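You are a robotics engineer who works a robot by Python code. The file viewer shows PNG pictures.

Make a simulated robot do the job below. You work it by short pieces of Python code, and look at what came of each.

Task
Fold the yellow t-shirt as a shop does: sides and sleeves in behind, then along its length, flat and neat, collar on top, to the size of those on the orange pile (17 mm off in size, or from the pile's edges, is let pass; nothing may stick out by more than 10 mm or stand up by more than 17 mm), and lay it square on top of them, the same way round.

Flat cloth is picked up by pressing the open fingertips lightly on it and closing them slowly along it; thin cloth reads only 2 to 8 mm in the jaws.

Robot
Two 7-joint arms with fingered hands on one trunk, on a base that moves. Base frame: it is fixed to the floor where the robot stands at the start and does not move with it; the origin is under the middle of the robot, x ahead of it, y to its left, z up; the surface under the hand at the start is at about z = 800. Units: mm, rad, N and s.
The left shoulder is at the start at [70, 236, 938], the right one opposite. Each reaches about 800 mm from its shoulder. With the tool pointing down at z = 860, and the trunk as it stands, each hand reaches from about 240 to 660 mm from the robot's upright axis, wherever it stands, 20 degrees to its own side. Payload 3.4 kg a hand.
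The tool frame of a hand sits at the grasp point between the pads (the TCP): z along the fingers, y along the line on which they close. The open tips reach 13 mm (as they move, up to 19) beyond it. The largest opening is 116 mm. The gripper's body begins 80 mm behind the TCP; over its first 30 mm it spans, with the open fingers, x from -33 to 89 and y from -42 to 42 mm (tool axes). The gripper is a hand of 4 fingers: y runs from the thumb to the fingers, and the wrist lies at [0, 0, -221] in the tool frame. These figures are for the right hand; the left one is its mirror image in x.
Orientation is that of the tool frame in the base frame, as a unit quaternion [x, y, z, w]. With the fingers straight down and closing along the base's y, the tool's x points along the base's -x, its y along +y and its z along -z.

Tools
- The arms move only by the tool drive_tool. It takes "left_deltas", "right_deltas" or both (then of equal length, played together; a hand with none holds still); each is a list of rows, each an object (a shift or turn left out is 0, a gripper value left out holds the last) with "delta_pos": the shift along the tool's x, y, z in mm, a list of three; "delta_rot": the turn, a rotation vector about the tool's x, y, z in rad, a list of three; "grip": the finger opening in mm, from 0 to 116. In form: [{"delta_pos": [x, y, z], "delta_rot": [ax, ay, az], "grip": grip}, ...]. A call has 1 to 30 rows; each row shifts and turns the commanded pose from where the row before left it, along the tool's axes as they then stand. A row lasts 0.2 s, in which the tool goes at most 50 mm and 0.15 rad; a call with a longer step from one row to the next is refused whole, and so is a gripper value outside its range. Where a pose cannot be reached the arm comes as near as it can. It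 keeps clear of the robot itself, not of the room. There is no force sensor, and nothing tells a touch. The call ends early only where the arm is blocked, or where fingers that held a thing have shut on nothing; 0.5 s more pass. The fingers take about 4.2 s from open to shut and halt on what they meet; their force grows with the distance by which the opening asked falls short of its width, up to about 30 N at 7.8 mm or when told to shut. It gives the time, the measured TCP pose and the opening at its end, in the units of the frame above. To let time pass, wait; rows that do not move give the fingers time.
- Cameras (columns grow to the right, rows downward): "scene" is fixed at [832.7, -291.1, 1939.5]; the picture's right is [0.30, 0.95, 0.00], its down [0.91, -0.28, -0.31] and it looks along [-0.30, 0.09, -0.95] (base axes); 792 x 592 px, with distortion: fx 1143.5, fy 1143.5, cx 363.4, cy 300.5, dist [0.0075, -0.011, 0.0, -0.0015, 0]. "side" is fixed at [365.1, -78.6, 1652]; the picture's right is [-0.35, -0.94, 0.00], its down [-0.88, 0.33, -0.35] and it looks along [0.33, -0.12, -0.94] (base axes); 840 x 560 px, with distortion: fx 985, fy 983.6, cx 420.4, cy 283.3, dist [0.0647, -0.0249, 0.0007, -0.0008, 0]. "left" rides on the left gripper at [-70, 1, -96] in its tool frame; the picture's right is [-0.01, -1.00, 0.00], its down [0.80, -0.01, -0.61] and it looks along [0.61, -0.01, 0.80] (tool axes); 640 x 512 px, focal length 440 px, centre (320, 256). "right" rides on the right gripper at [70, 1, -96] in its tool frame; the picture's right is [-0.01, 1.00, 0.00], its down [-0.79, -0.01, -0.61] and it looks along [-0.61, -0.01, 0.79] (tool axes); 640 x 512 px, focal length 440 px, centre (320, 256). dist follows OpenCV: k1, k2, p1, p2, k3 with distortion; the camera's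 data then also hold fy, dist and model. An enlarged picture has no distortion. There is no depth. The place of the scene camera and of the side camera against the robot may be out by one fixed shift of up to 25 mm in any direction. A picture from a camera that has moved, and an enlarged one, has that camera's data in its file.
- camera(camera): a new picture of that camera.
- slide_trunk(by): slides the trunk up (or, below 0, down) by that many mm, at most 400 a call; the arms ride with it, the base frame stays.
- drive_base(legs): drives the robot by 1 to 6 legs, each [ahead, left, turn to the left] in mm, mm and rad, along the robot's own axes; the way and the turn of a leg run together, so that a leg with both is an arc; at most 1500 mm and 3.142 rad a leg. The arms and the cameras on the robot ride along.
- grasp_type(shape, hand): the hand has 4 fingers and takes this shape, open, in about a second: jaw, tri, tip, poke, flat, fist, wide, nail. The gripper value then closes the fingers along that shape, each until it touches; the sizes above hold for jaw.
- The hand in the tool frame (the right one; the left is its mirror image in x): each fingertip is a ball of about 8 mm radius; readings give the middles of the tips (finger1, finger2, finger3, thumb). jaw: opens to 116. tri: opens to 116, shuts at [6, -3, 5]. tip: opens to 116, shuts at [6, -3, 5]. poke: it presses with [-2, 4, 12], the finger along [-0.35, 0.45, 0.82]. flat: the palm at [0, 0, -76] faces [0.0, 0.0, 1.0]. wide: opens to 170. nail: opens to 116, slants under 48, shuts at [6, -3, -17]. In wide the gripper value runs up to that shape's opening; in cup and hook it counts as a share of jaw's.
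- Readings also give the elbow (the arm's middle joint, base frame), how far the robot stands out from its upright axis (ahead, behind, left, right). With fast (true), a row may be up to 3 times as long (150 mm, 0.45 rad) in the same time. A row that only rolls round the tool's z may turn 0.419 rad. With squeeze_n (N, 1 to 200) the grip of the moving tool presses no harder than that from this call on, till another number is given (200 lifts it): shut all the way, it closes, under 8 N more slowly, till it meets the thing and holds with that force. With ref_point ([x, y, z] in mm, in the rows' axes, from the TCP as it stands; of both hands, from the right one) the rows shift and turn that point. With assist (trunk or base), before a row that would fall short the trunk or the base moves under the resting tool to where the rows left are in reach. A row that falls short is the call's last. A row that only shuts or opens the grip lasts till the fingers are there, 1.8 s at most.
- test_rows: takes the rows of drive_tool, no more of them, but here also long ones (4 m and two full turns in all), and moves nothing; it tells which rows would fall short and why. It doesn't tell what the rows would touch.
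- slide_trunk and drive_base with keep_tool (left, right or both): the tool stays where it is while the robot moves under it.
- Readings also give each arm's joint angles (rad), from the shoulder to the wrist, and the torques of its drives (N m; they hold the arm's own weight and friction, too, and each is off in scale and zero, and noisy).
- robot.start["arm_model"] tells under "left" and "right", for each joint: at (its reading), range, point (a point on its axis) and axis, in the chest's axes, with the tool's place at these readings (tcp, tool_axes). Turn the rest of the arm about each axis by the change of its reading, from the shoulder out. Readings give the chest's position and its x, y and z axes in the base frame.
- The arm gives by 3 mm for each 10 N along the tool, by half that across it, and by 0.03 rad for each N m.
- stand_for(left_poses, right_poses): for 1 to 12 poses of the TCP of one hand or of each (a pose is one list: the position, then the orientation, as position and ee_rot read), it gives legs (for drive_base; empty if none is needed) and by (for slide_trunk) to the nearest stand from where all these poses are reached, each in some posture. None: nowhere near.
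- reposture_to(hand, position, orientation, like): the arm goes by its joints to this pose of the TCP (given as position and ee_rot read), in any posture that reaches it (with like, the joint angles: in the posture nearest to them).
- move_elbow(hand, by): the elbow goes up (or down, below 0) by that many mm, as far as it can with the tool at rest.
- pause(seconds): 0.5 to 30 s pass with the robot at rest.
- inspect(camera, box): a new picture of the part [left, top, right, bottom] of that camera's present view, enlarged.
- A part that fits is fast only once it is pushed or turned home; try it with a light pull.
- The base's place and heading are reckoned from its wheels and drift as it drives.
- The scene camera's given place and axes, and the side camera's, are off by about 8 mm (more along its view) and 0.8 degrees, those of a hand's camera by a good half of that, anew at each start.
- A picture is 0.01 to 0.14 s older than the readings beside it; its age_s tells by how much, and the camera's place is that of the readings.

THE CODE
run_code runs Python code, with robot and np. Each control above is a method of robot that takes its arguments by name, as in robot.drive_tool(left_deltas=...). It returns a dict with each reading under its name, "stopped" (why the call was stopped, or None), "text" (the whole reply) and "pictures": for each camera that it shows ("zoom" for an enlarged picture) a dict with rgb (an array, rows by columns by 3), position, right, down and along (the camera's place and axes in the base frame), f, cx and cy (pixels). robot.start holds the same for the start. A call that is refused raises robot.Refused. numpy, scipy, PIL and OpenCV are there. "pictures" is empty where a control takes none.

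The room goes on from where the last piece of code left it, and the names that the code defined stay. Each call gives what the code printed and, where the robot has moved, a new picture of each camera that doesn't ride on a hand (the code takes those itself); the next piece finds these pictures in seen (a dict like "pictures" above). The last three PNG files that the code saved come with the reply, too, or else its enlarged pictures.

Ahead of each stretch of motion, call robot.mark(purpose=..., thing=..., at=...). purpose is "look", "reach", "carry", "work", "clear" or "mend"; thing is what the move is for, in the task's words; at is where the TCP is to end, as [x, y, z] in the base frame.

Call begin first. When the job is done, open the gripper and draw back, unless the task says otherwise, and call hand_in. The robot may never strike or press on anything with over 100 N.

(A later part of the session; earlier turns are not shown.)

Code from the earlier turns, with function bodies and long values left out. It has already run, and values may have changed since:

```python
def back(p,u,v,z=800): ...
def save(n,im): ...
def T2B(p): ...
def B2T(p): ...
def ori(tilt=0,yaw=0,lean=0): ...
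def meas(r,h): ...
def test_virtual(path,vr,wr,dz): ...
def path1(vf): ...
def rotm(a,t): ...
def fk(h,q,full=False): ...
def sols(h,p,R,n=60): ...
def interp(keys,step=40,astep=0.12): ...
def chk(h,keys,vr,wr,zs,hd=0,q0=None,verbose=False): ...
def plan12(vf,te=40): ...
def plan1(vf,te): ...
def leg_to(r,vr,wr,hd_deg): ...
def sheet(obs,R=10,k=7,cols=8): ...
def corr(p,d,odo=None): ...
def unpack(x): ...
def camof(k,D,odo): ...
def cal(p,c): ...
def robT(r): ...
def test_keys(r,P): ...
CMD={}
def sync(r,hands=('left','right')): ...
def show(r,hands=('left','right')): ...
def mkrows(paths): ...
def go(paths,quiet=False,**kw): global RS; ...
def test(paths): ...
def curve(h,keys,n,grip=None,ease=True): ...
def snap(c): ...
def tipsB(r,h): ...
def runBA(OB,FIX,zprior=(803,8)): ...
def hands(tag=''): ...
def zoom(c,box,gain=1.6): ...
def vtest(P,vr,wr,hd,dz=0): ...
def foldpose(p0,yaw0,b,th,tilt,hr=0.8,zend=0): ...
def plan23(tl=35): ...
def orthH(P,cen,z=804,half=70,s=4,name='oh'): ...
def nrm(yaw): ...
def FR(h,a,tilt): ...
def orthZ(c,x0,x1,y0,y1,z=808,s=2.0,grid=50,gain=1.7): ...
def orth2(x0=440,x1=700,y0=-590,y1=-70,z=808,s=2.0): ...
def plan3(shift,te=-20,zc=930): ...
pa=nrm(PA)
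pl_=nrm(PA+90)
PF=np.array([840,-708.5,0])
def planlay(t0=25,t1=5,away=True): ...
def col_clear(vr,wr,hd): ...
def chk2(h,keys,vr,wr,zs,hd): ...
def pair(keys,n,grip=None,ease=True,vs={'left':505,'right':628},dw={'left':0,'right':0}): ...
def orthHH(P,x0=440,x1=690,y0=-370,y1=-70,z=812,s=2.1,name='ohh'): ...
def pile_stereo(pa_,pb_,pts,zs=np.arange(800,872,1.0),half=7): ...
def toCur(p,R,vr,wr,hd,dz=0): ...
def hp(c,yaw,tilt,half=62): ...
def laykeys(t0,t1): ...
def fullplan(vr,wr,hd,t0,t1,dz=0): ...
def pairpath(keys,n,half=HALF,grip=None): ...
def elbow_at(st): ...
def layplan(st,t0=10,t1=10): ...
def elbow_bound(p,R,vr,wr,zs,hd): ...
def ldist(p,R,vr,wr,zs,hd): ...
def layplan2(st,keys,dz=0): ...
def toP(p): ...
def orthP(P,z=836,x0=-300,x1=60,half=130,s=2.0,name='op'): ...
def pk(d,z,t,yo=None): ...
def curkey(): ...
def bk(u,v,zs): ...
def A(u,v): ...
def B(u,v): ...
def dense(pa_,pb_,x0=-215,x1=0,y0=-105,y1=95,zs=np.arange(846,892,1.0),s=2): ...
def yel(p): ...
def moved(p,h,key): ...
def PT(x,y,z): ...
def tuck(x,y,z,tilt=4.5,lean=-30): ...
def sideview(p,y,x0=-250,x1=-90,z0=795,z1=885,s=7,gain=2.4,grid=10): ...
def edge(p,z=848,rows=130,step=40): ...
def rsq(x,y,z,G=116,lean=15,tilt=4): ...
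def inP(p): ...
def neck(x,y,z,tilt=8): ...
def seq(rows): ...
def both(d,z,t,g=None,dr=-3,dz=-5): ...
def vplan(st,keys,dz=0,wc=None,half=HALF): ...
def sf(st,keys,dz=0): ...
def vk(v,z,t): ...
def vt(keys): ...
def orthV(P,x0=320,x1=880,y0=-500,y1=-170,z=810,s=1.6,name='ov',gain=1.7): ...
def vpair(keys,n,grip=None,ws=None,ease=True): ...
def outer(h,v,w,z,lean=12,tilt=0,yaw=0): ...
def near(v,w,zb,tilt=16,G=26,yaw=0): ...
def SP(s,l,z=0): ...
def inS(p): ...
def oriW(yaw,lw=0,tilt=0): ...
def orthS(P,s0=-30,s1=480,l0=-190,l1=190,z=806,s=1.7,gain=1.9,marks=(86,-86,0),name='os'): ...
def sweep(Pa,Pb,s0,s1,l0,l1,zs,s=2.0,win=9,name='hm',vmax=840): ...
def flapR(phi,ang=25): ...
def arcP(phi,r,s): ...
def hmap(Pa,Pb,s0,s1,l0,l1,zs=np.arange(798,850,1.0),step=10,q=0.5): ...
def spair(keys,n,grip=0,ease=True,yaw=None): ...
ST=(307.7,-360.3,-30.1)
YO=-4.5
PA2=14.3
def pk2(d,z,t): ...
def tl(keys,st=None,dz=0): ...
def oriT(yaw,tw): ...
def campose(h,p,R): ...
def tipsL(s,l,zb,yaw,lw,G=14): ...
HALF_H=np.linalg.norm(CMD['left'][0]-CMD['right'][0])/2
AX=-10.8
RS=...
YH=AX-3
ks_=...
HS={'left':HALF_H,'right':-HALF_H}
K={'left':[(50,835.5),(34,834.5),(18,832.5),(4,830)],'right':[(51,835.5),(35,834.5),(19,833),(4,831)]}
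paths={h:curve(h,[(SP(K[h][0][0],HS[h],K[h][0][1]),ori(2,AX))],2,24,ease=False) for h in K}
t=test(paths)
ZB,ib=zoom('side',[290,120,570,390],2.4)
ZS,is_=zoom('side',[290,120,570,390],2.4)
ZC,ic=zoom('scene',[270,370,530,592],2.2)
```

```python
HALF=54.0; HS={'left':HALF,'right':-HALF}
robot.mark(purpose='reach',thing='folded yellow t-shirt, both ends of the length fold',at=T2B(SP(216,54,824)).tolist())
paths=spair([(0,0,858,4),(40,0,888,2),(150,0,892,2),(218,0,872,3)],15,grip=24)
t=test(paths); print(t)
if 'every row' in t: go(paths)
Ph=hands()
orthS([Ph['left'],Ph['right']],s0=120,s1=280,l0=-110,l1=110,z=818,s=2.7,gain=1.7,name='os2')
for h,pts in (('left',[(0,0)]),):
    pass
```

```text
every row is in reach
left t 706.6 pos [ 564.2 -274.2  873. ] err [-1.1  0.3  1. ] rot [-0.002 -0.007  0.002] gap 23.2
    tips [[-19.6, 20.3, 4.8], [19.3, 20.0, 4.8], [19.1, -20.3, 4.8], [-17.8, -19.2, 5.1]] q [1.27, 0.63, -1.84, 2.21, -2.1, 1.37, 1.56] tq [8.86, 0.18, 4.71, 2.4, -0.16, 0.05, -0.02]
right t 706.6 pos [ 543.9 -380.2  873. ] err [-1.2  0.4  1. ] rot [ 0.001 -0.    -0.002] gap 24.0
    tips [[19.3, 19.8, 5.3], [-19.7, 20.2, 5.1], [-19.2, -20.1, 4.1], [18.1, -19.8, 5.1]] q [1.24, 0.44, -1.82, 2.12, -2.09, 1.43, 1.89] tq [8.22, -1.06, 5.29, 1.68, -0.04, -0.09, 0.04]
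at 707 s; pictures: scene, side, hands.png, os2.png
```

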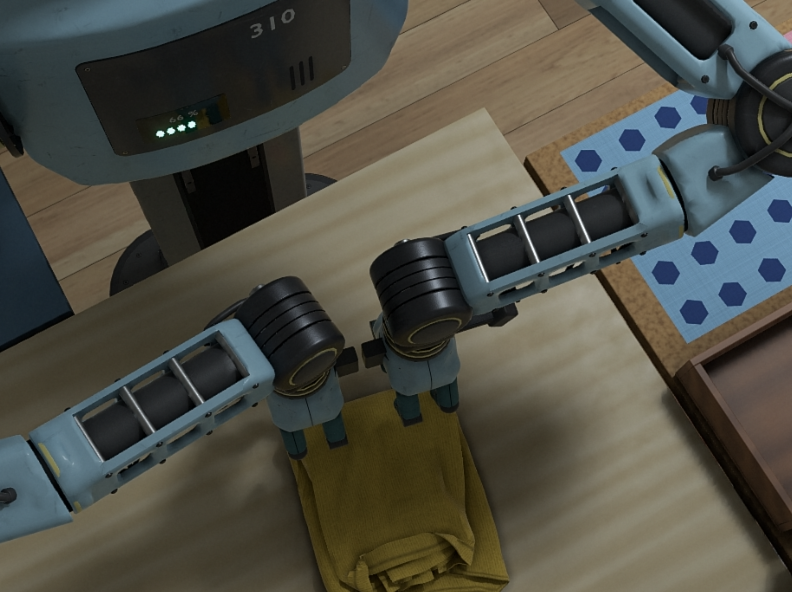

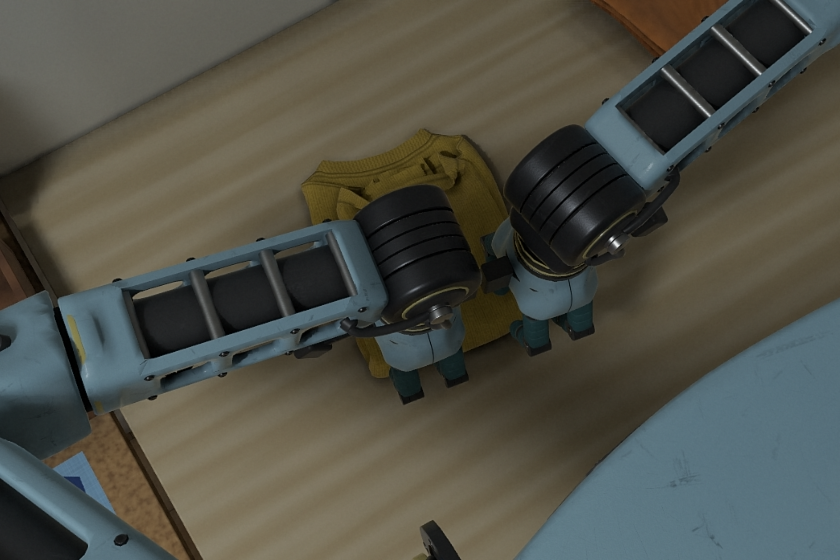

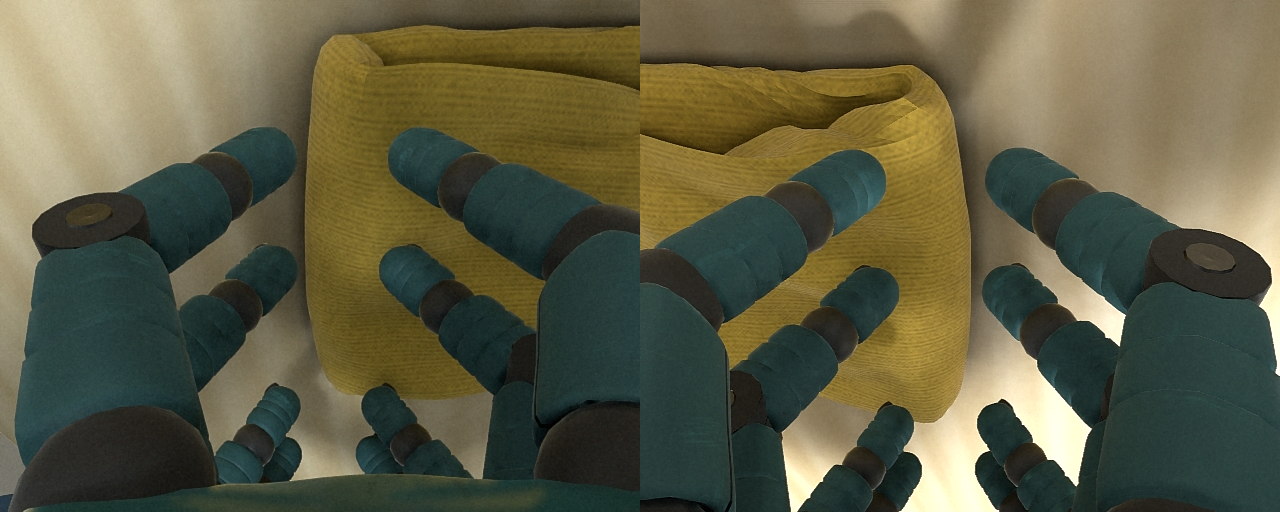

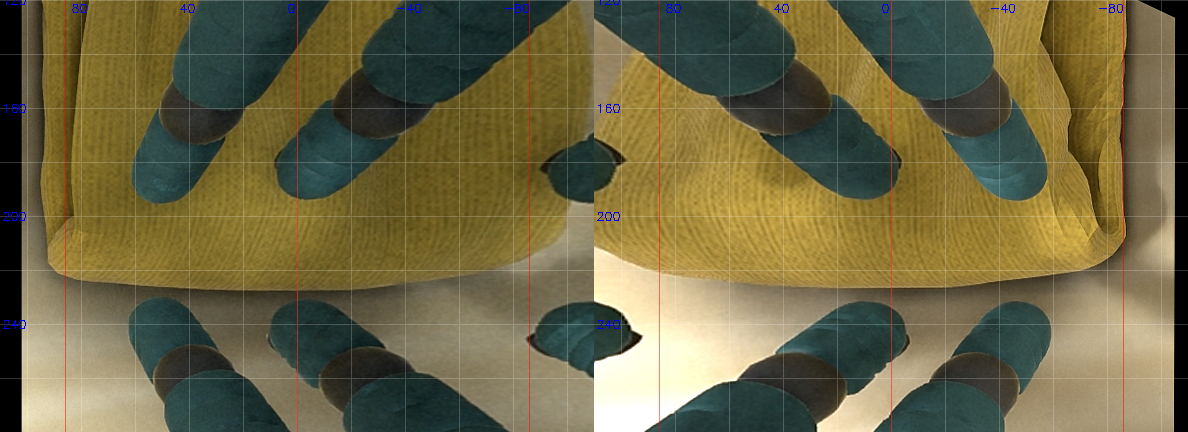

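```python
HS={'left':56.5,'right':-51.5}; DS={'left':1.0,'right':-1.5}
paths={h:curve(h,[(SP(215+DS[h],HS[h],845),ori(3,AX)),(SP(214.5+DS[h],HS[h],824),ori(4,AX))],7,24) for h in HS}
for h in HS: paths[h]+=[(SP(s+DS[h],HS[h],z),ori(t,AX),g) for s,z,t,g in ((214,822,5,24),(212.5,821,6,0),(210.5,820.7,6,0),(208.5,820.7,6,0),(207.5,820.7,6,0),(207,820.7,6,0),(207,820.8,6,0),(207,820.7,6,0),(207,820.8,6,0))]
t=test(paths); print(t)
if 'every row' in t:
    go(paths); Ph=hands('a')
    robot.mark(purpose='carry',thing='folded yellow t-shirt',at=T2B(SP(194,HS['left'],874)).tolist())
    go({h:[(SP(s+DS[h]*f,HS[h],z),ori(t,AX),0) for s,z,t,f in ((207,825,6,1),(205.5,833,5,1),(203,845,4,1),(199,859,3,1),(194,874,2,1))] for h in HS})
    Ph=hands()
    save('z1',np.hstack([zoom('left',[170,30,470,370],1.7)[1],zoom('right',[170,50,470,390],1.7)[1]]))
```

```text
every row is in reach
left t 710.1 pos [ 574.  -273.9  822.5] err [-1.6  0.   1.7] rot [-0.004 -0.004  0.002] gap 0.0
    tips [[-19.3, 8.2, 5.6], [19.1, 8.1, 5.5], [19.3, -7.6, 4.7], [-17.6, -6.8, 4.4]] q [1.2, 0.6, -1.92, 2.1, -2.26, 1.27, 1.56] tq [9.28, -0.21, 4.05, 1.91, -0.36, 0.1, -0.02]
right t 710.1 pos [ 556.9 -380.3  822.3] err [-1.   0.2  1.5] rot [ 0.005 -0.005 -0.   ] gap 0.0
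    tips [[19.2, 9.2, 6.0], [-18.7, 7.8, 5.9], [-19.2, -9.4, 5.7], [17.6, -6.6, 5.2]] q [1.18, 0.4, -1.91, 2.0, -2.23, 1.34, 1.88] tq [7.54, -0.56, 4.15, 1.38, -0.05, 0.02, 0.08]
left t 712.9 pos [ 587.4 -276.   874.7] err [-1.   0.3  0.7] rot [ 0.    -0.003 -0.001] gap 0.0
    tips [[-19.3, 8.2, 5.6], [19.1, 8.1, 5.5], [19.3, -7.6, 4.7], [-17.6, -6.8, 4.4]] q [1.29, 0.62, -1.81, 2.13, -2.03, 1.36, 1.47] tq [10.26, -0.39, 5.34, 2.17, -0.07, 0.07, 0.02]
right t 712.9 pos [ 568.3 -382.7  874.4] err [-2.3  0.2  0.4] rot [ 0.004 -0.001 -0.001] gap 0.0
    tips [[19.2, 9.2, 6.0], [-18.7, 7.8, 5.9], [-19.2, -9.4, 5.7], [17.6, -6.6, 5.2]] q [1.26, 0.45, -1.79, 2.05, -2.03, 1.41, 1.79] tq [8.48, -0.94, 5.37, 1.81, -0.14, -0.01, 0.11]
at 715 s; pictures: scene, side, handsa.png, hands.png, z1.png
```

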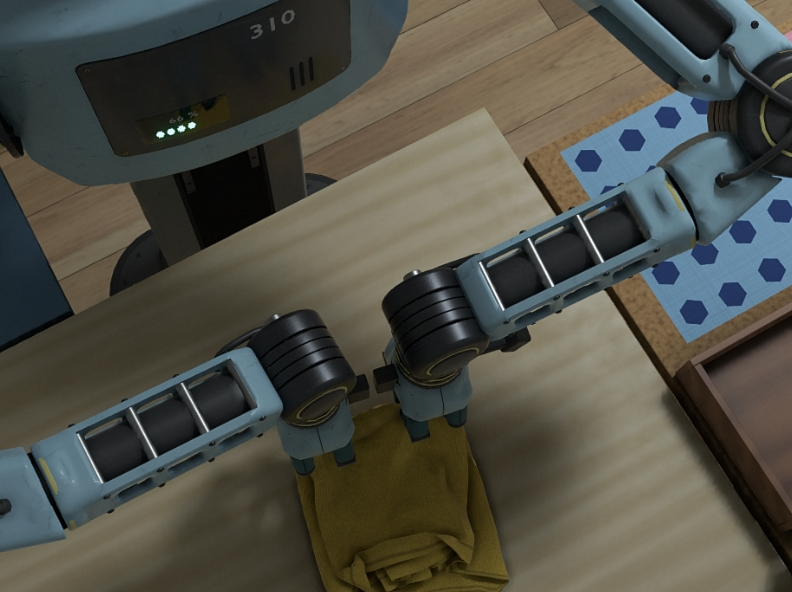

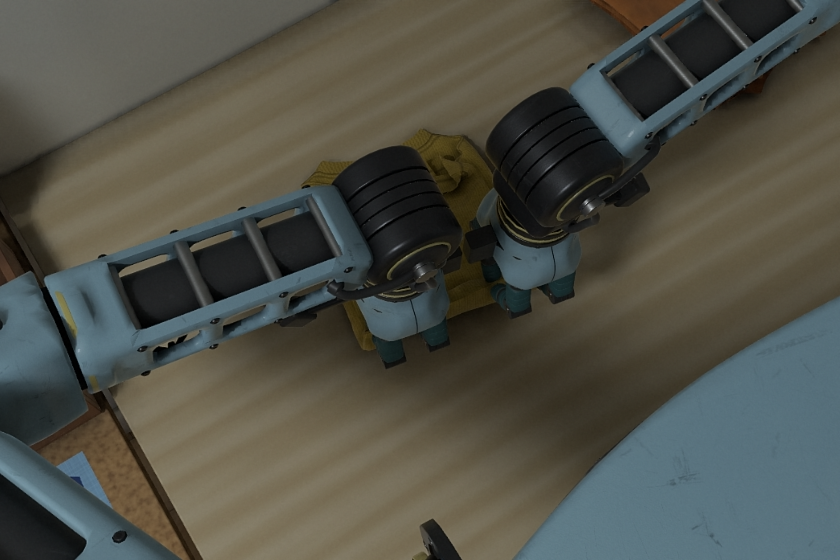

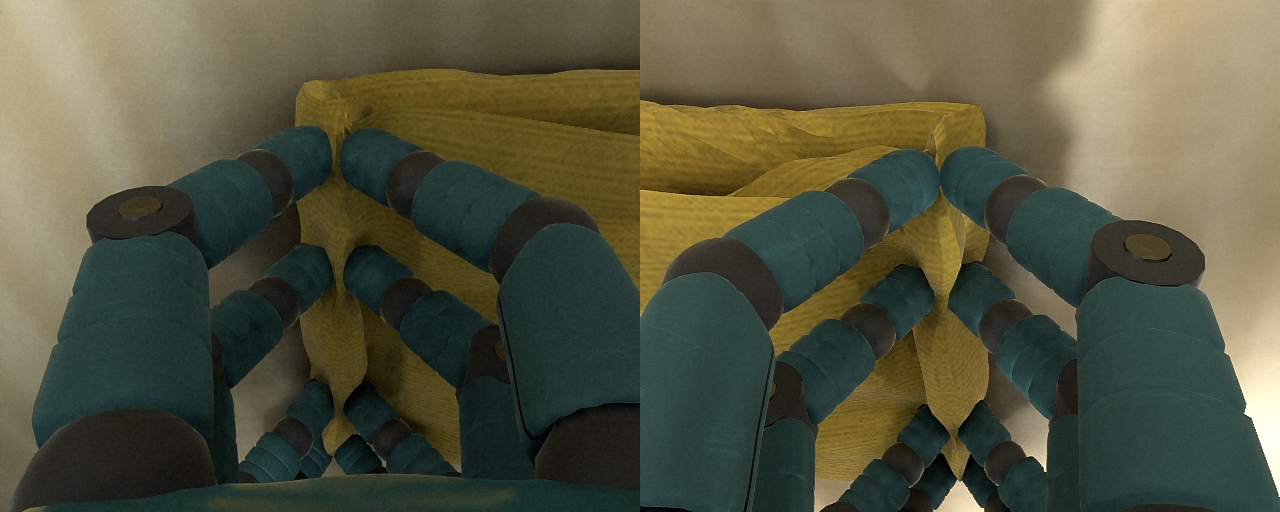

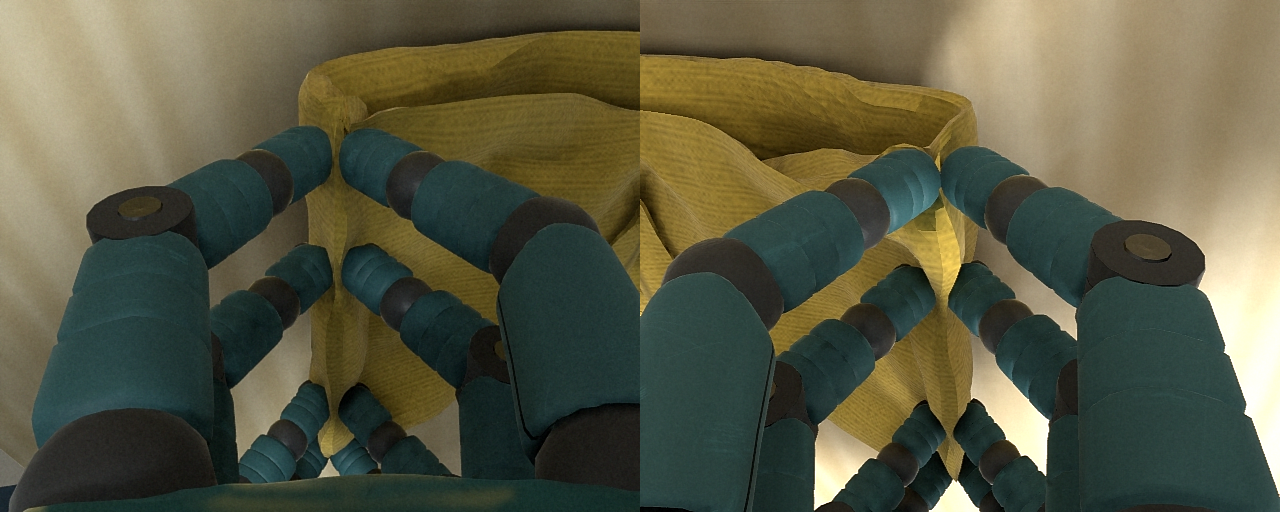

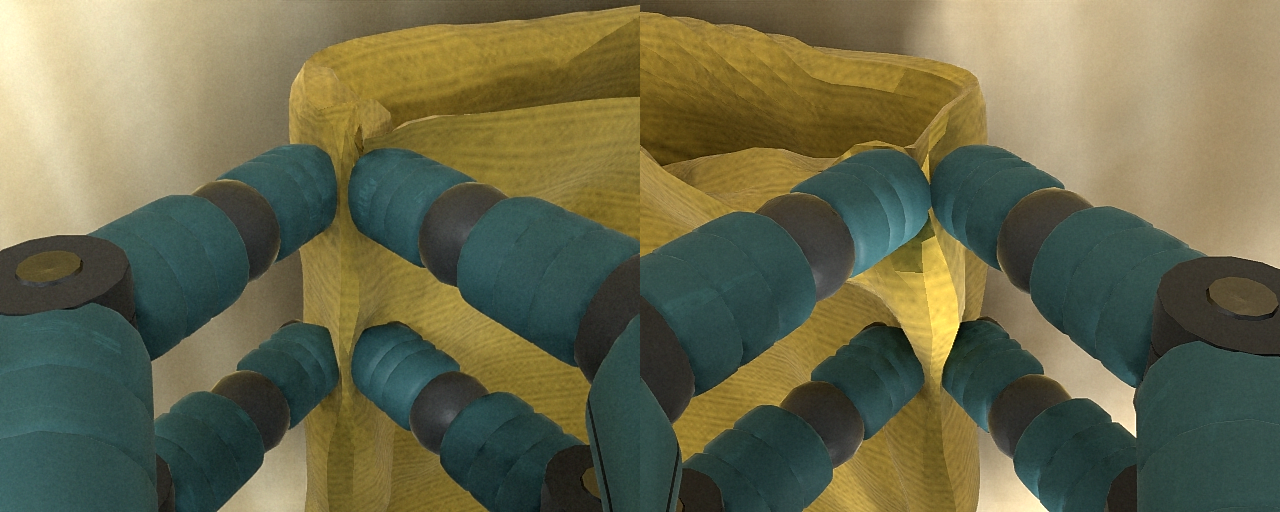

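```python
print(ST,PA2,YO,PF,pa,pl_)
kc=hp(*pk2(-262,1095,4),HALF); kc={h:toCur(*kc[h],*ST) for h in kc}
cc=(kc['left'][0]+kc['right'][0])/2; yc=PA2-ST[2]+robT(RS)[3]; print(cc,yc)
k0=curkey(); print(k0)
lift=pairpath([k0,(SP(137,2.5,945),AX,2),(SP(86,2,1010),AX+1,2),(SP(70,-30,1066),AX+12,3),(cc,yc,4)],27,half=HALF,grip=0)
t=test(lift); print(t)
robot.mark(purpose='carry',thing='folded yellow t-shirt to the orange pile',at=T2B(hp(*pk2(-30,888,19),HALF)['left'][0]).tolist())
if 'every row' in t:
    go(lift)
    print('right elbow now',B2T(RS['right_elbow']).round(0),'at the pile stand',elbow_at(ST).round(0),RS['stands out'])
    Ph=hands()
```

```text
(307.7, -360.3, -30.1) 14.3 -4.5 [ 840.  -708.5    0. ] [0.974 0.228 0.   ] [-0.228  0.974  0.   ]
[ 683.439 -582.467 1095.   ] 40.35059224988386
(array([ 579.487, -329.591,  874.   ]), np.float64(-9.47394562329508), np.float64(1.999999999999765))
left hand would fall short: row 27 (row 27: joint 2 at its end (1 is at the shoulder); short by 9.0 mm and 0.017 rad; no clear posture reaches the last pose from here; it does with the base 0.0 mm ahead and -100.0 to the left; with assist the robot looks for a place from which the rows are in reach)
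at 719 s; pictures: scene, side
```

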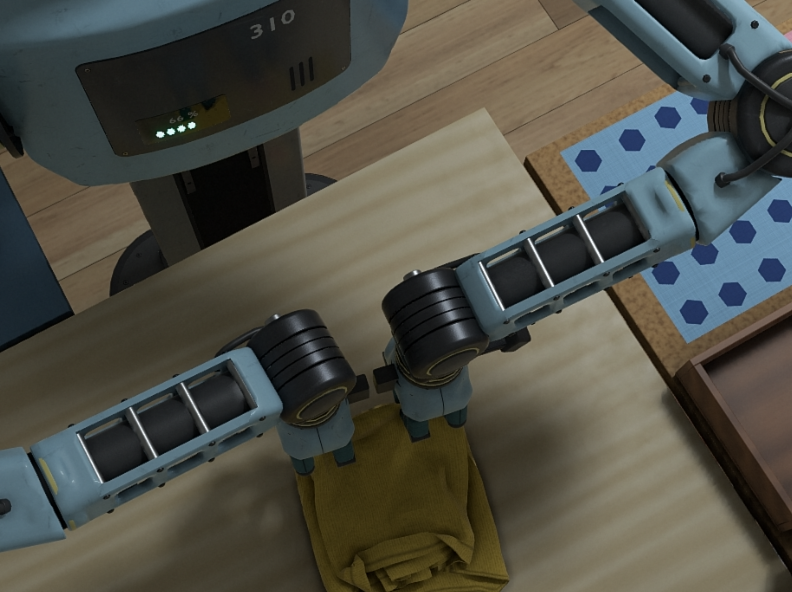

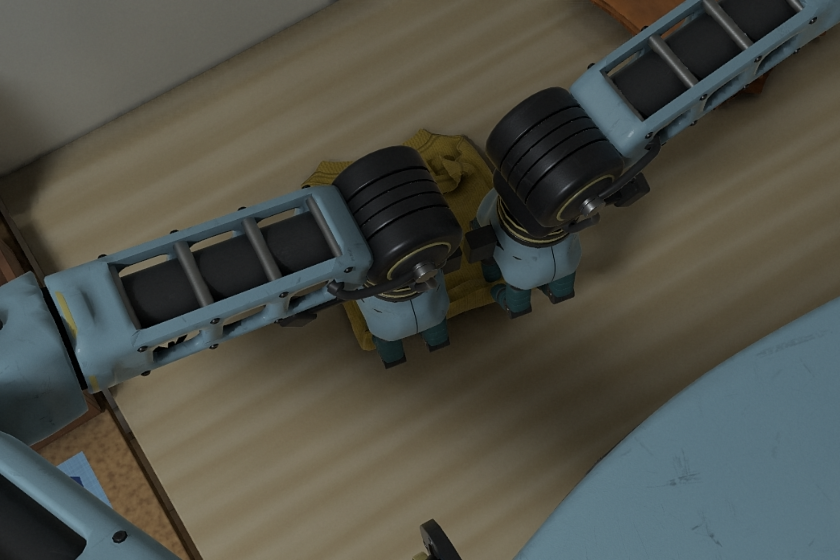

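```python
lift=pairpath([k0,(SP(137,2.5,945),AX+1,2),(SP(86,2,1010),AX+2,2),(SP(68,-22,1062),AX+10,3)],17,half=HALF,grip=0)
t=test(lift); print(t)
if 'every row' in t:
    go(lift)
    Ph=hands()
    zs1,im=zoom('side',[270,0,570,220],2.2); save('zb',im)
    zc1,im=zoom('scene',[270,440,520,592],2.2); save('zc',im)
```

```text
every row is in reach
left t 727.6 pos [ 697.2 -324.  1062.7] err [-2.  -0.7  0.7] rot [ 0.001  0.001 -0.004] gap 0.0
    tips [[-19.3, 8.2, 5.6], [19.1, 8.8, 4.9], [19.3, -7.6, 4.7], [-17.6, -6.8, 4.4]] q [1.62, 0.43, -1.5, 1.75, -1.56, 1.64, 1.38] tq [13.13, 0.13, 6.42, -0.62, -0.15, 0.07, 0.0]
right t 727.6 pos [ 695.4 -431.3 1062. ] err [-2.3 -0.1  0. ] rot [-0.001 -0.     0.002] gap 0.0
    tips [[19.2, 9.2, 6.0], [-18.7, 7.8, 5.9], [-19.2, -9.4, 5.7], [17.6, -6.6, 5.2]] q [1.59, 0.53, -1.47, 1.8, -1.58, 1.66, 1.21] tq [11.65, -0.51, 6.5, -0.3, -0.11, 0.01, 0.07]
at 730 s; pictures: scene, side, hands.png, zb.png, zc.png
```

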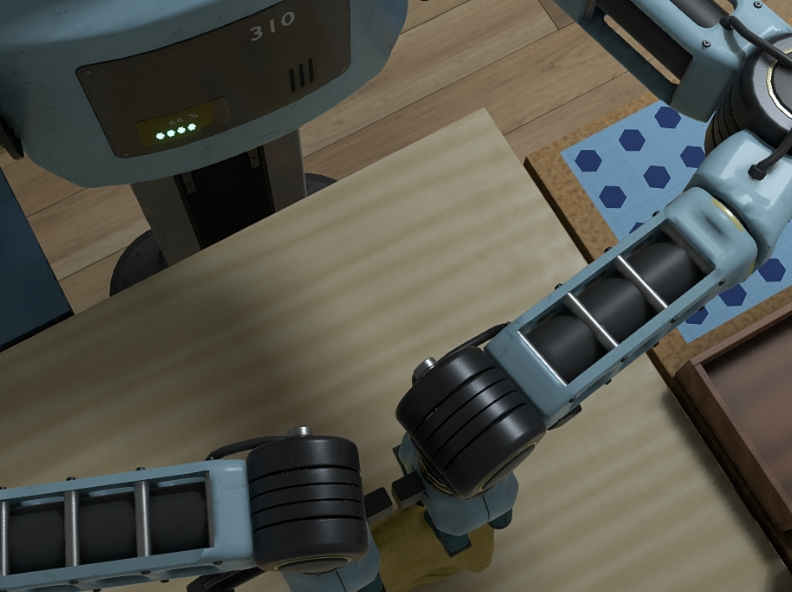

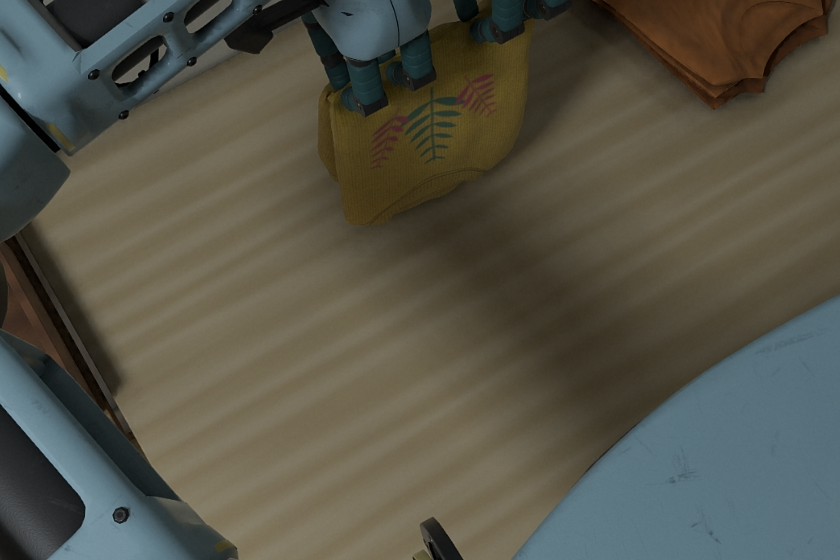

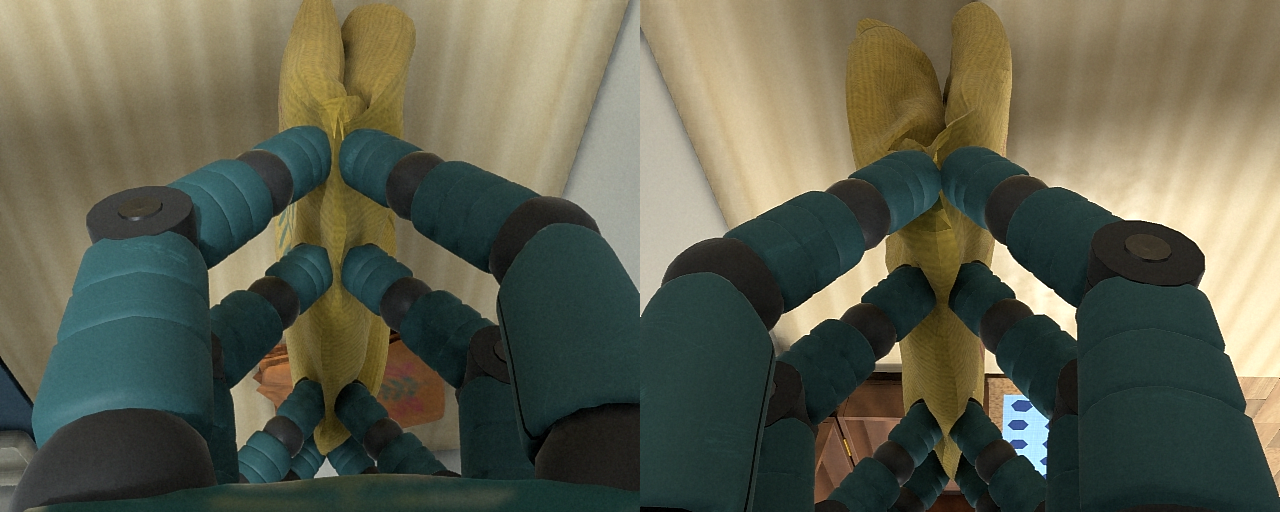

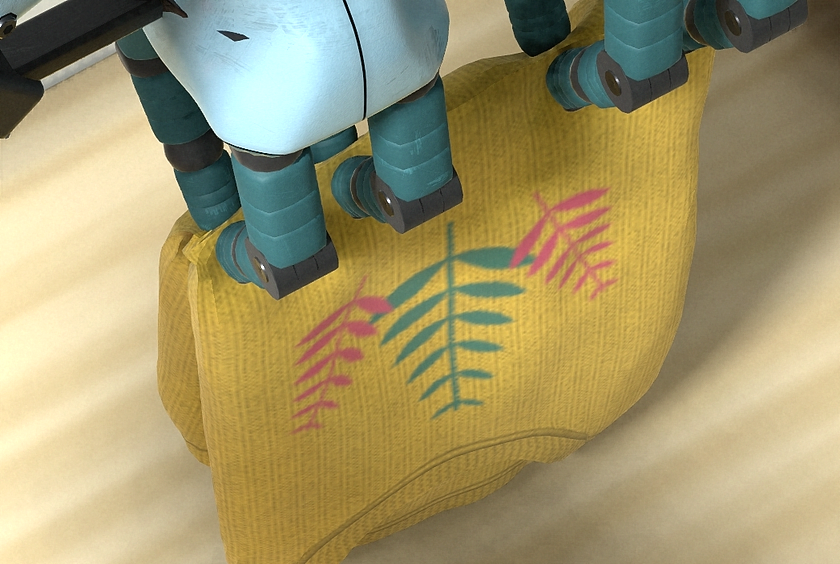

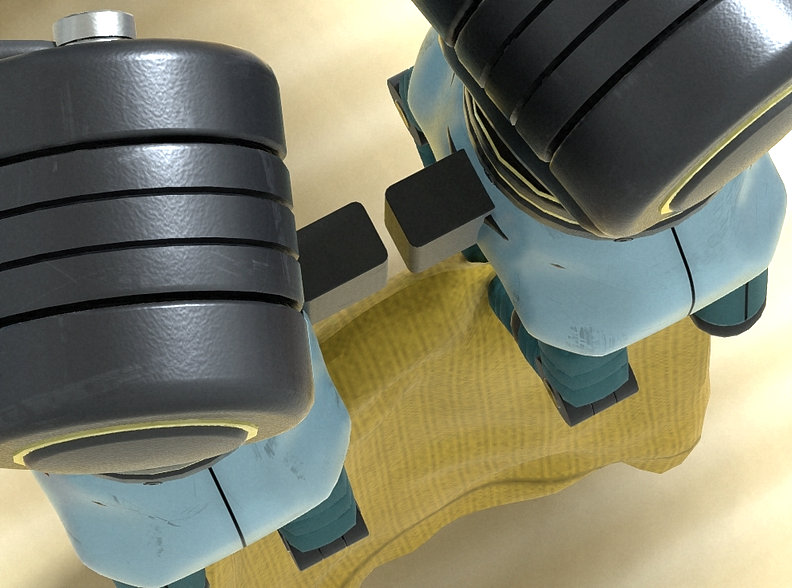

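```python
c,y,t_=curkey(); fa=nrm(y); fl=nrm(y+90); cm=(B2T(RS['left_position'])+B2T(RS['right_position']))/2
def rel(p): d=np.array(p)-cm; return np.array([d@fa,d@fl,d[2]]).round(0)
L_,R_=Ph['left'],Ph['right']
zs2,im=zoom('side',[300,60,540,240],2.2); save('zb',im)
zl,il=zoom('left',[260,0,440,144],1.8); zr,ir=zoom('right',[190,0,390,160],1.8); save('zz',np.hstack([il,ir]))
for z in (-160,-180,-200):
    Z=cm[2]+z
    print(z,'L hem',rel(back(L_,385,3,Z)),rel(back(L_,414,40,Z)),'R hem',rel(back(R_,228,18,Z)),rel(back(R_,207,70,Z)),'scene',[rel(back(zc1,u,v,Z)).tolist() for u,v in ((665,472),(708,400),(540,470),(400,550))])
for z in (-200,-215,-230):
    Z=cm[2]+z
    print(z,'R chest',rel(back(R_,338,2,Z)),'side',[rel(back(zs1,u,v,Z)).tolist() for u,v in ((205,465),(160,400),(555,460),(655,390))])
```

```text
-160 L hem [  38.   87. -160.] [  55.   69. -160.] R hem [  49.  -81. -160.] [  64.  -55. -160.] scene [[57.0, 60.0, -160.0], [45.0, 81.0, -160.0], [40.0, 29.0, -160.0], [41.0, -16.0, -160.0]]
-180 L hem [  41.   84. -180.] [  60.   65. -180.] R hem [  54.  -78. -180.] [  70.  -50. -180.] scene [[57.0, 63.0, -180.0], [45.0, 84.0, -180.0], [40.0, 31.0, -180.0], [41.0, -15.0, -180.0]]
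-200 L hem [  45.   81. -200.] [  66.   61. -200.] R hem [  58.  -74. -200.] [  76.  -44. -200.] scene [[56.0, 66.0, -200.0], [44.0, 87.0, -200.0], [39.0, 33.0, -200.0], [40.0, -14.0, -200.0]]
-200 R chest [  -7.  -83. -200.] side [[33.0, 74.0, -200.0], [64.0, 75.0, -200.0], [-29.0, -31.0, -200.0], [-24.0, -76.0, -200.0]]
-215 R chest [  -7.  -80. -215.] side [[41.0, 72.0, -215.0], [72.0, 73.0, -215.0], [-23.0, -36.0, -215.0], [-18.0, -82.0, -215.0]]
-230 R chest [  -7.  -78. -230.] side [[48.0, 69.0, -230.0], [79.0, 70.0, -230.0], [-17.0, -41.0, -230.0], [-12.0, -87.0, -230.0]]
at 735 s; pictures: zb.png, zz.png
```

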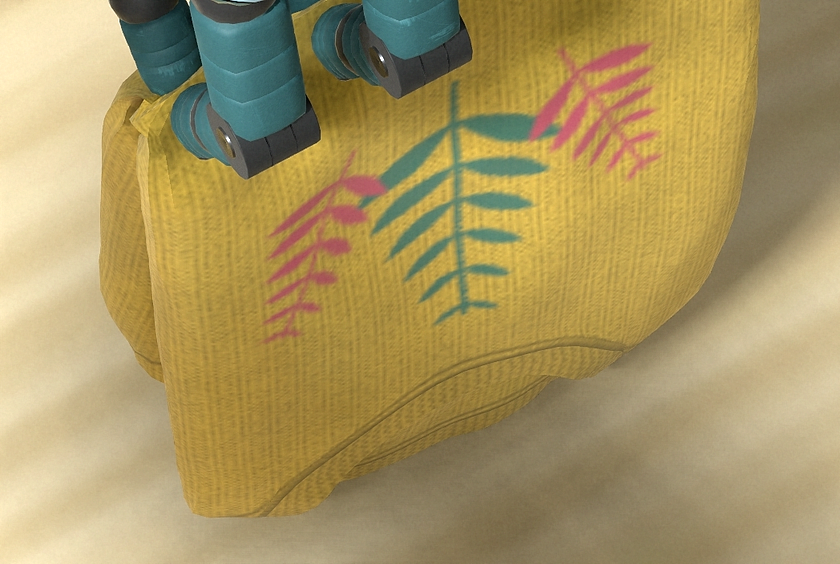

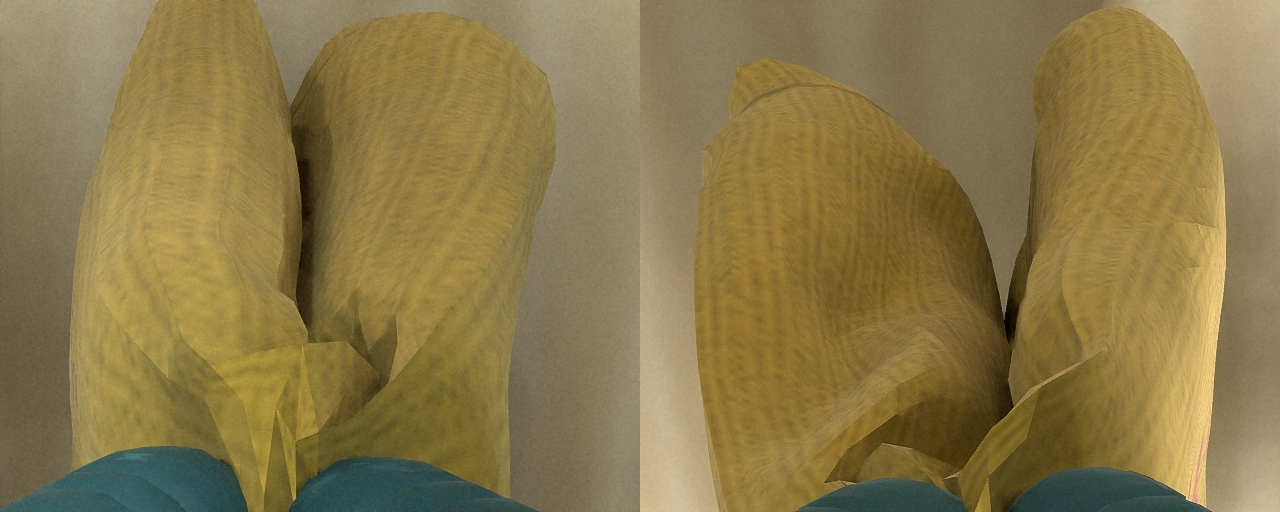

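```python
for z in (-200,-215,-230,-245):
    Z=cm[2]+z
    print(z,[rel(back(zs2,u,v,Z)).tolist() for u,v in ((318,510),(585,377),(188,513),(700,290),(160,380))])
ST=(308.0,-361.0,-31.0)
for d,z in ((-262,1095),(-250,1090),(-240,1085)):
    kc=hp(*pk2(d,z,4),HALF); kc={h:toCur(*kc[h],*ST) for h in kc}
    cc=(kc['left'][0]+kc['right'][0])/2; yc=PA2-ST[2]+robT(RS)[3]
    lift=pairpath([curkey(),((curkey()[0]+cc)/2+[8,0,8],yc/2,3.5),(cc,yc,4)],14,half=HALF,grip=0)
    keys=[pk2(-245,1030,4),pk2(-190,1022,7),pk2(-108,995,11),pk2(-58,950,15),pk2(-36,910,18),pk2(-30,888,19),pk2(-18,886,19)]
    P={h:[toCur(*hp(*k,HALF)[h],*ST) for k in keys] for h in lift}
    print(d,z,cc.round(),test({h:lift[h]+P[h] for h in lift})[:420])
```

```text
-200 [[-26.0, 56.0, -200.0], [-30.0, -31.0, -200.0], [-7.0, 87.0, -200.0], [-23.0, -75.0, -200.0], [33.0, 74.0, -200.0]]
-215 [[-19.0, 53.0, -215.0], [-24.0, -36.0, -215.0], [-1.0, 85.0, -215.0], [-17.0, -80.0, -215.0], [40.0, 71.0, -215.0]]
-230 [[-13.0, 50.0, -230.0], [-18.0, -40.0, -230.0], [6.0, 83.0, -230.0], [-11.0, -85.0, -230.0], [48.0, 68.0, -230.0]]
-245 [[-7.0, 47.0, -245.0], [-12.0, -45.0, -245.0], [12.0, 80.0, -245.0], [-5.0, -91.0, -245.0], [55.0, 66.0, -245.0]]
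-262 1095 [ 687. -575. 1095.] every row is in reach
-250 1090 [ 696. -567. 1090.] every row is in reach
-240 1085 [ 703. -561. 1085.] every row is in reach
at 740 s; pictures: scene, side
```

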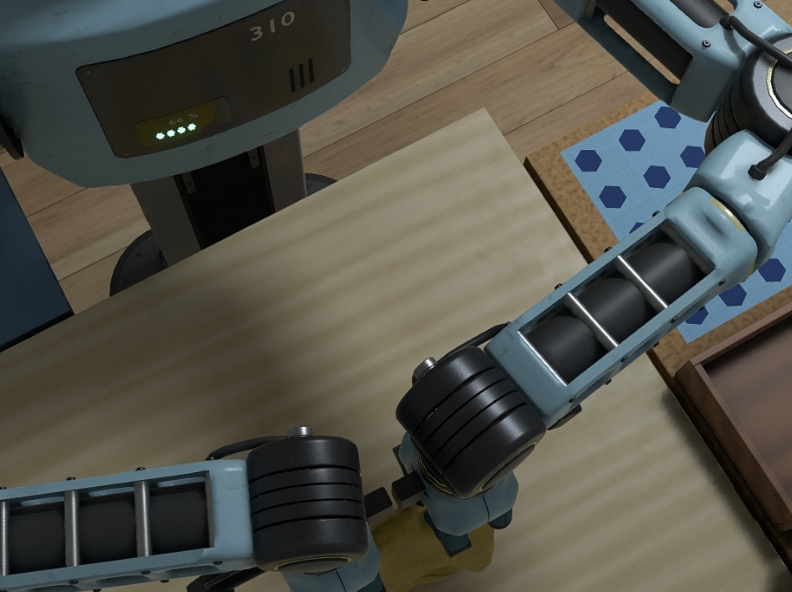

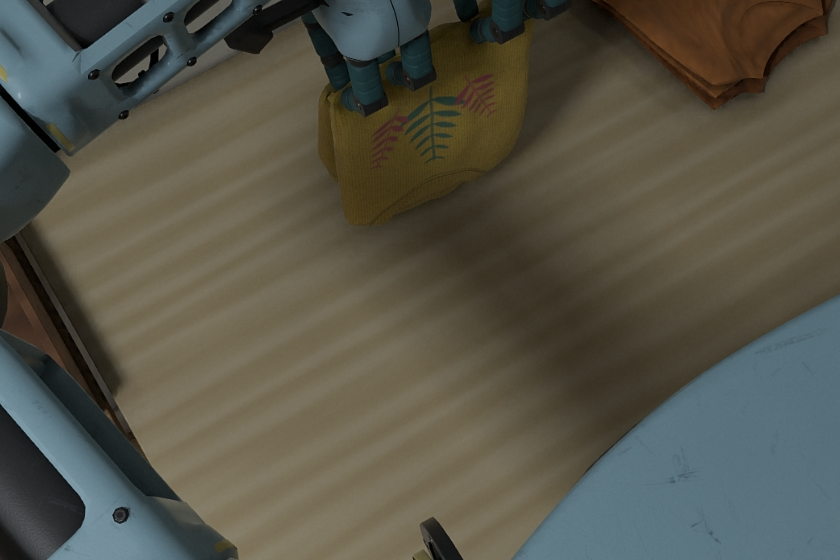

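```python
kc=hp(*pk2(-250,1090,4),HALF); kc={h:toCur(*kc[h],*ST) for h in kc}
cc=(kc['left'][0]+kc['right'][0])/2; yc=PA2-ST[2]+robT(RS)[3]
lift=pairpath([curkey(),((curkey()[0]+cc)/2+[8,0,8],yc/2,3.5),(cc,yc,4)],14,half=HALF,grip=0)
robot.mark(purpose='carry',thing='folded yellow t-shirt to the orange pile',at=T2B(hp(*pk2(-30,888,19),HALF)['left'][0]).tolist())
go(lift)
print('right elbow now',B2T(RS['right_elbow']).round(0),'at the pile stand',elbow_at(ST).round(0),RS['stands out'])
Ph=hands()
```

```text
left t 744.5 pos [ 658.5 -525.9 1091.1] err [-1.8  0.7  1.1] rot [ 0.    -0.003 -0.001] gap 0.0
    tips [[-19.1, 10.1, 5.5], [19.1, 7.9, 5.3], [19.3, -7.6, 4.7], [-18.4, -5.2, 4.4]] q [1.72, -0.36, -1.5, 0.98, -1.54, 1.7, 2.14] tq [12.37, 0.04, 5.42, -0.53, 0.14, 0.13, -0.01]
right t 744.5 pos [ 730.2 -606.1 1091.1] err [-1.2  1.8  1.1] rot [ 0.001 -0.006  0.001] gap 0.0
    tips [[19.2, 9.2, 6.0], [-18.7, 7.8, 5.9], [-18.3, -7.4, 3.9], [17.6, -6.6, 5.2]] q [1.6, 0.95, -1.4, 1.73, -1.52, 1.68, -0.01] tq [10.58, -0.22, 6.58, -0.22, -0.16, -0.21, -0.01]
right elbow now [ 470. -788. 1256.] at the pile stand [ 297. -869. 1256.] [570.0, 260.0, 300.0, 510.0]
at 745 s; pictures: scene, side, hands.png
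```

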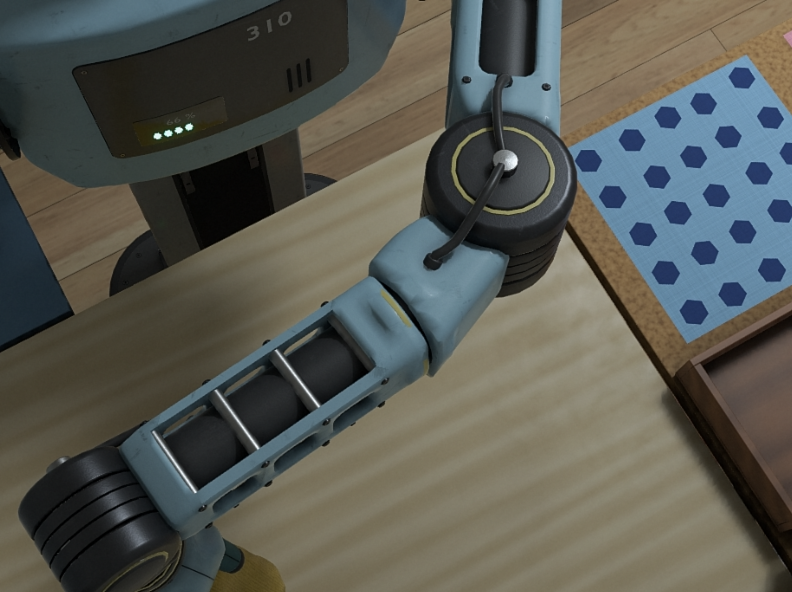

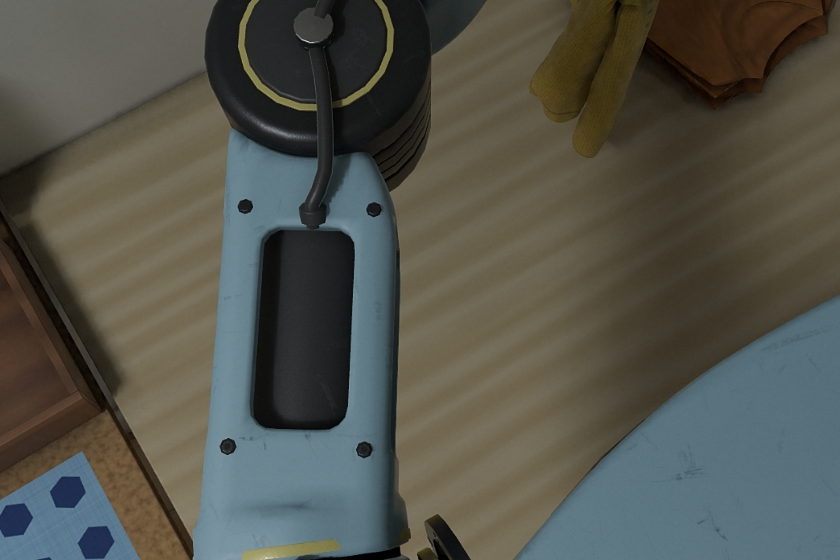

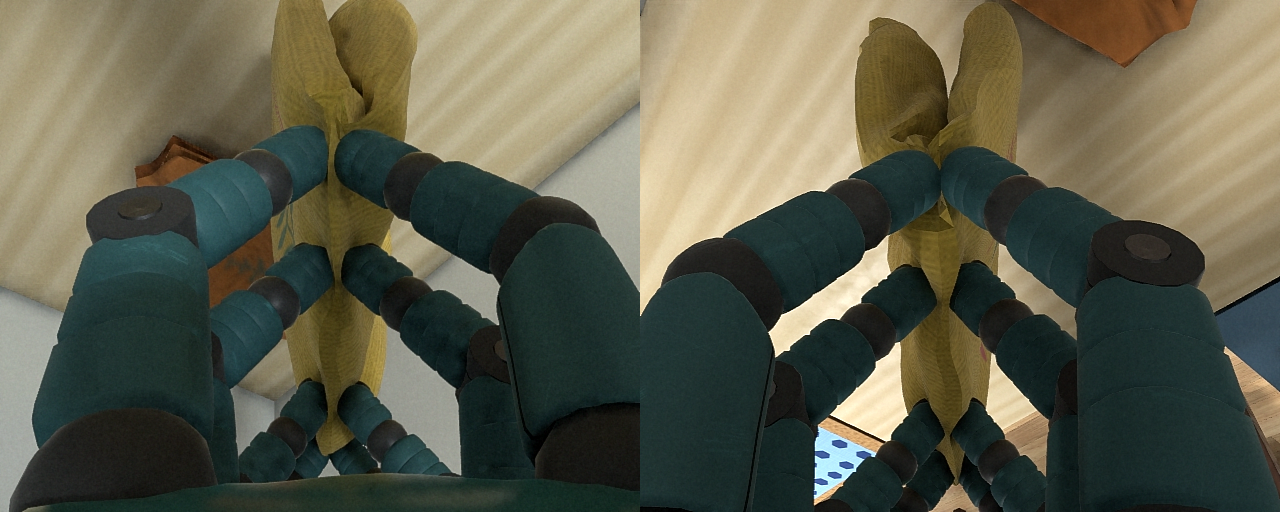

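```python
import linecache
robot.mark(purpose='carry',thing='yellow t-shirt to the orange pile',at=T2B(pk2(-18,886,19)[0]).tolist())
RS=robot.move_elbow(hand='right',by=110)
print(RS['stopped'],B2T(RS['right_elbow']),elbow_at(ST),RS['right_joint angles'])
show(RS,CMD)
```

```text
None [ 453.194 -766.13  1364.   ] [ 292.192 -841.378 1364.   ] [2.299, 0.82, -2.3, 1.73, -1.115, 1.288, -0.11]
left t 746.5 pos [ 658.3 -526.  1091. ] err [-2.   0.7  1. ] rot [ 0.    -0.003 -0.003] gap 0.0
    tips [[-19.1, 10.1, 5.5], [19.1, 7.9, 5.3], [19.3, -7.6, 4.7], [-18.4, -5.2, 4.4]] q [1.72, -0.36, -1.5, 0.98, -1.53, 1.7, 2.14] tq [12.77, 0.05, 5.49, -0.87, 0.07, 0.18, 0.05]
right t 746.5 pos [ 729.8 -606.4 1091.3] err [-1.7  1.5  1.3] rot [ 0.004 -0.005  0.001] gap 0.0
    tips [[19.2, 9.2, 6.0], [-18.7, 7.8, 5.9], [-18.3, -7.4, 3.9], [17.6, -6.6, 5.2]] q [2.3, 0.82, -2.3, 1.73, -1.12, 1.29, -0.11] tq [10.59, -3.76, 5.66, -2.73, -0.07, -0.15, -0.02]
at 747 s; pictures: scene, side
```

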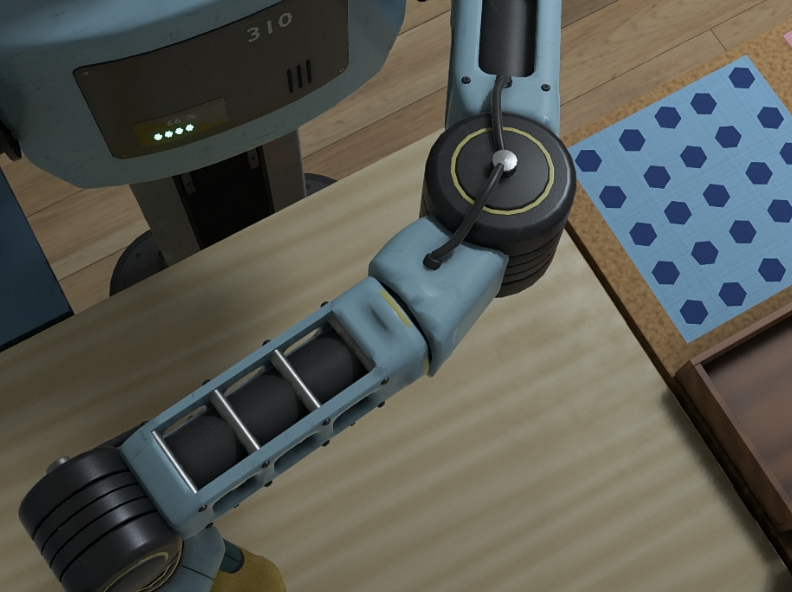

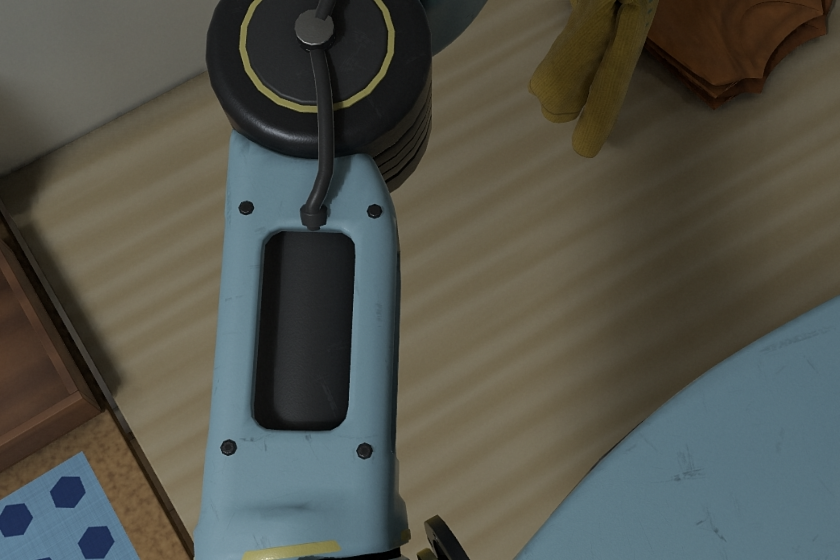

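```python
leg=leg_to(RS,308.0,-361.0,-30.1); print(leg,col_clear(*ST))
RS=robot.drive_base(legs=[leg]); print(RS['stopped'],robT(RS),B2T(RS['right_elbow'])); sync(RS)
k=curkey(); M=np.array([pa,pl_,[0,0,1]])
print(M@(k[0]-PF),k[1],k[2],np.linalg.norm(CMD['left'][0]-CMD['right'][0]))
P=hands('a'); zs,im=zoom('side',[560,0,840,200]); save('sz',im)
```

```text
[65.29789080779827, -11.854156895205248, -0.45466860685499066] (31, 135)
None (np.float64(311.8749764198379), np.float64(-361.84478590015027), 1243.6, np.float64(-31.780565034447992)) [ 288.302 -841.739 1364.   ]
[-254.521   -7.96  1091.65 ] 14.337000632158961 4.037271759854141 106.83945900274853
at 754 s; pictures: scene, side, handsa.png, sz.png
```

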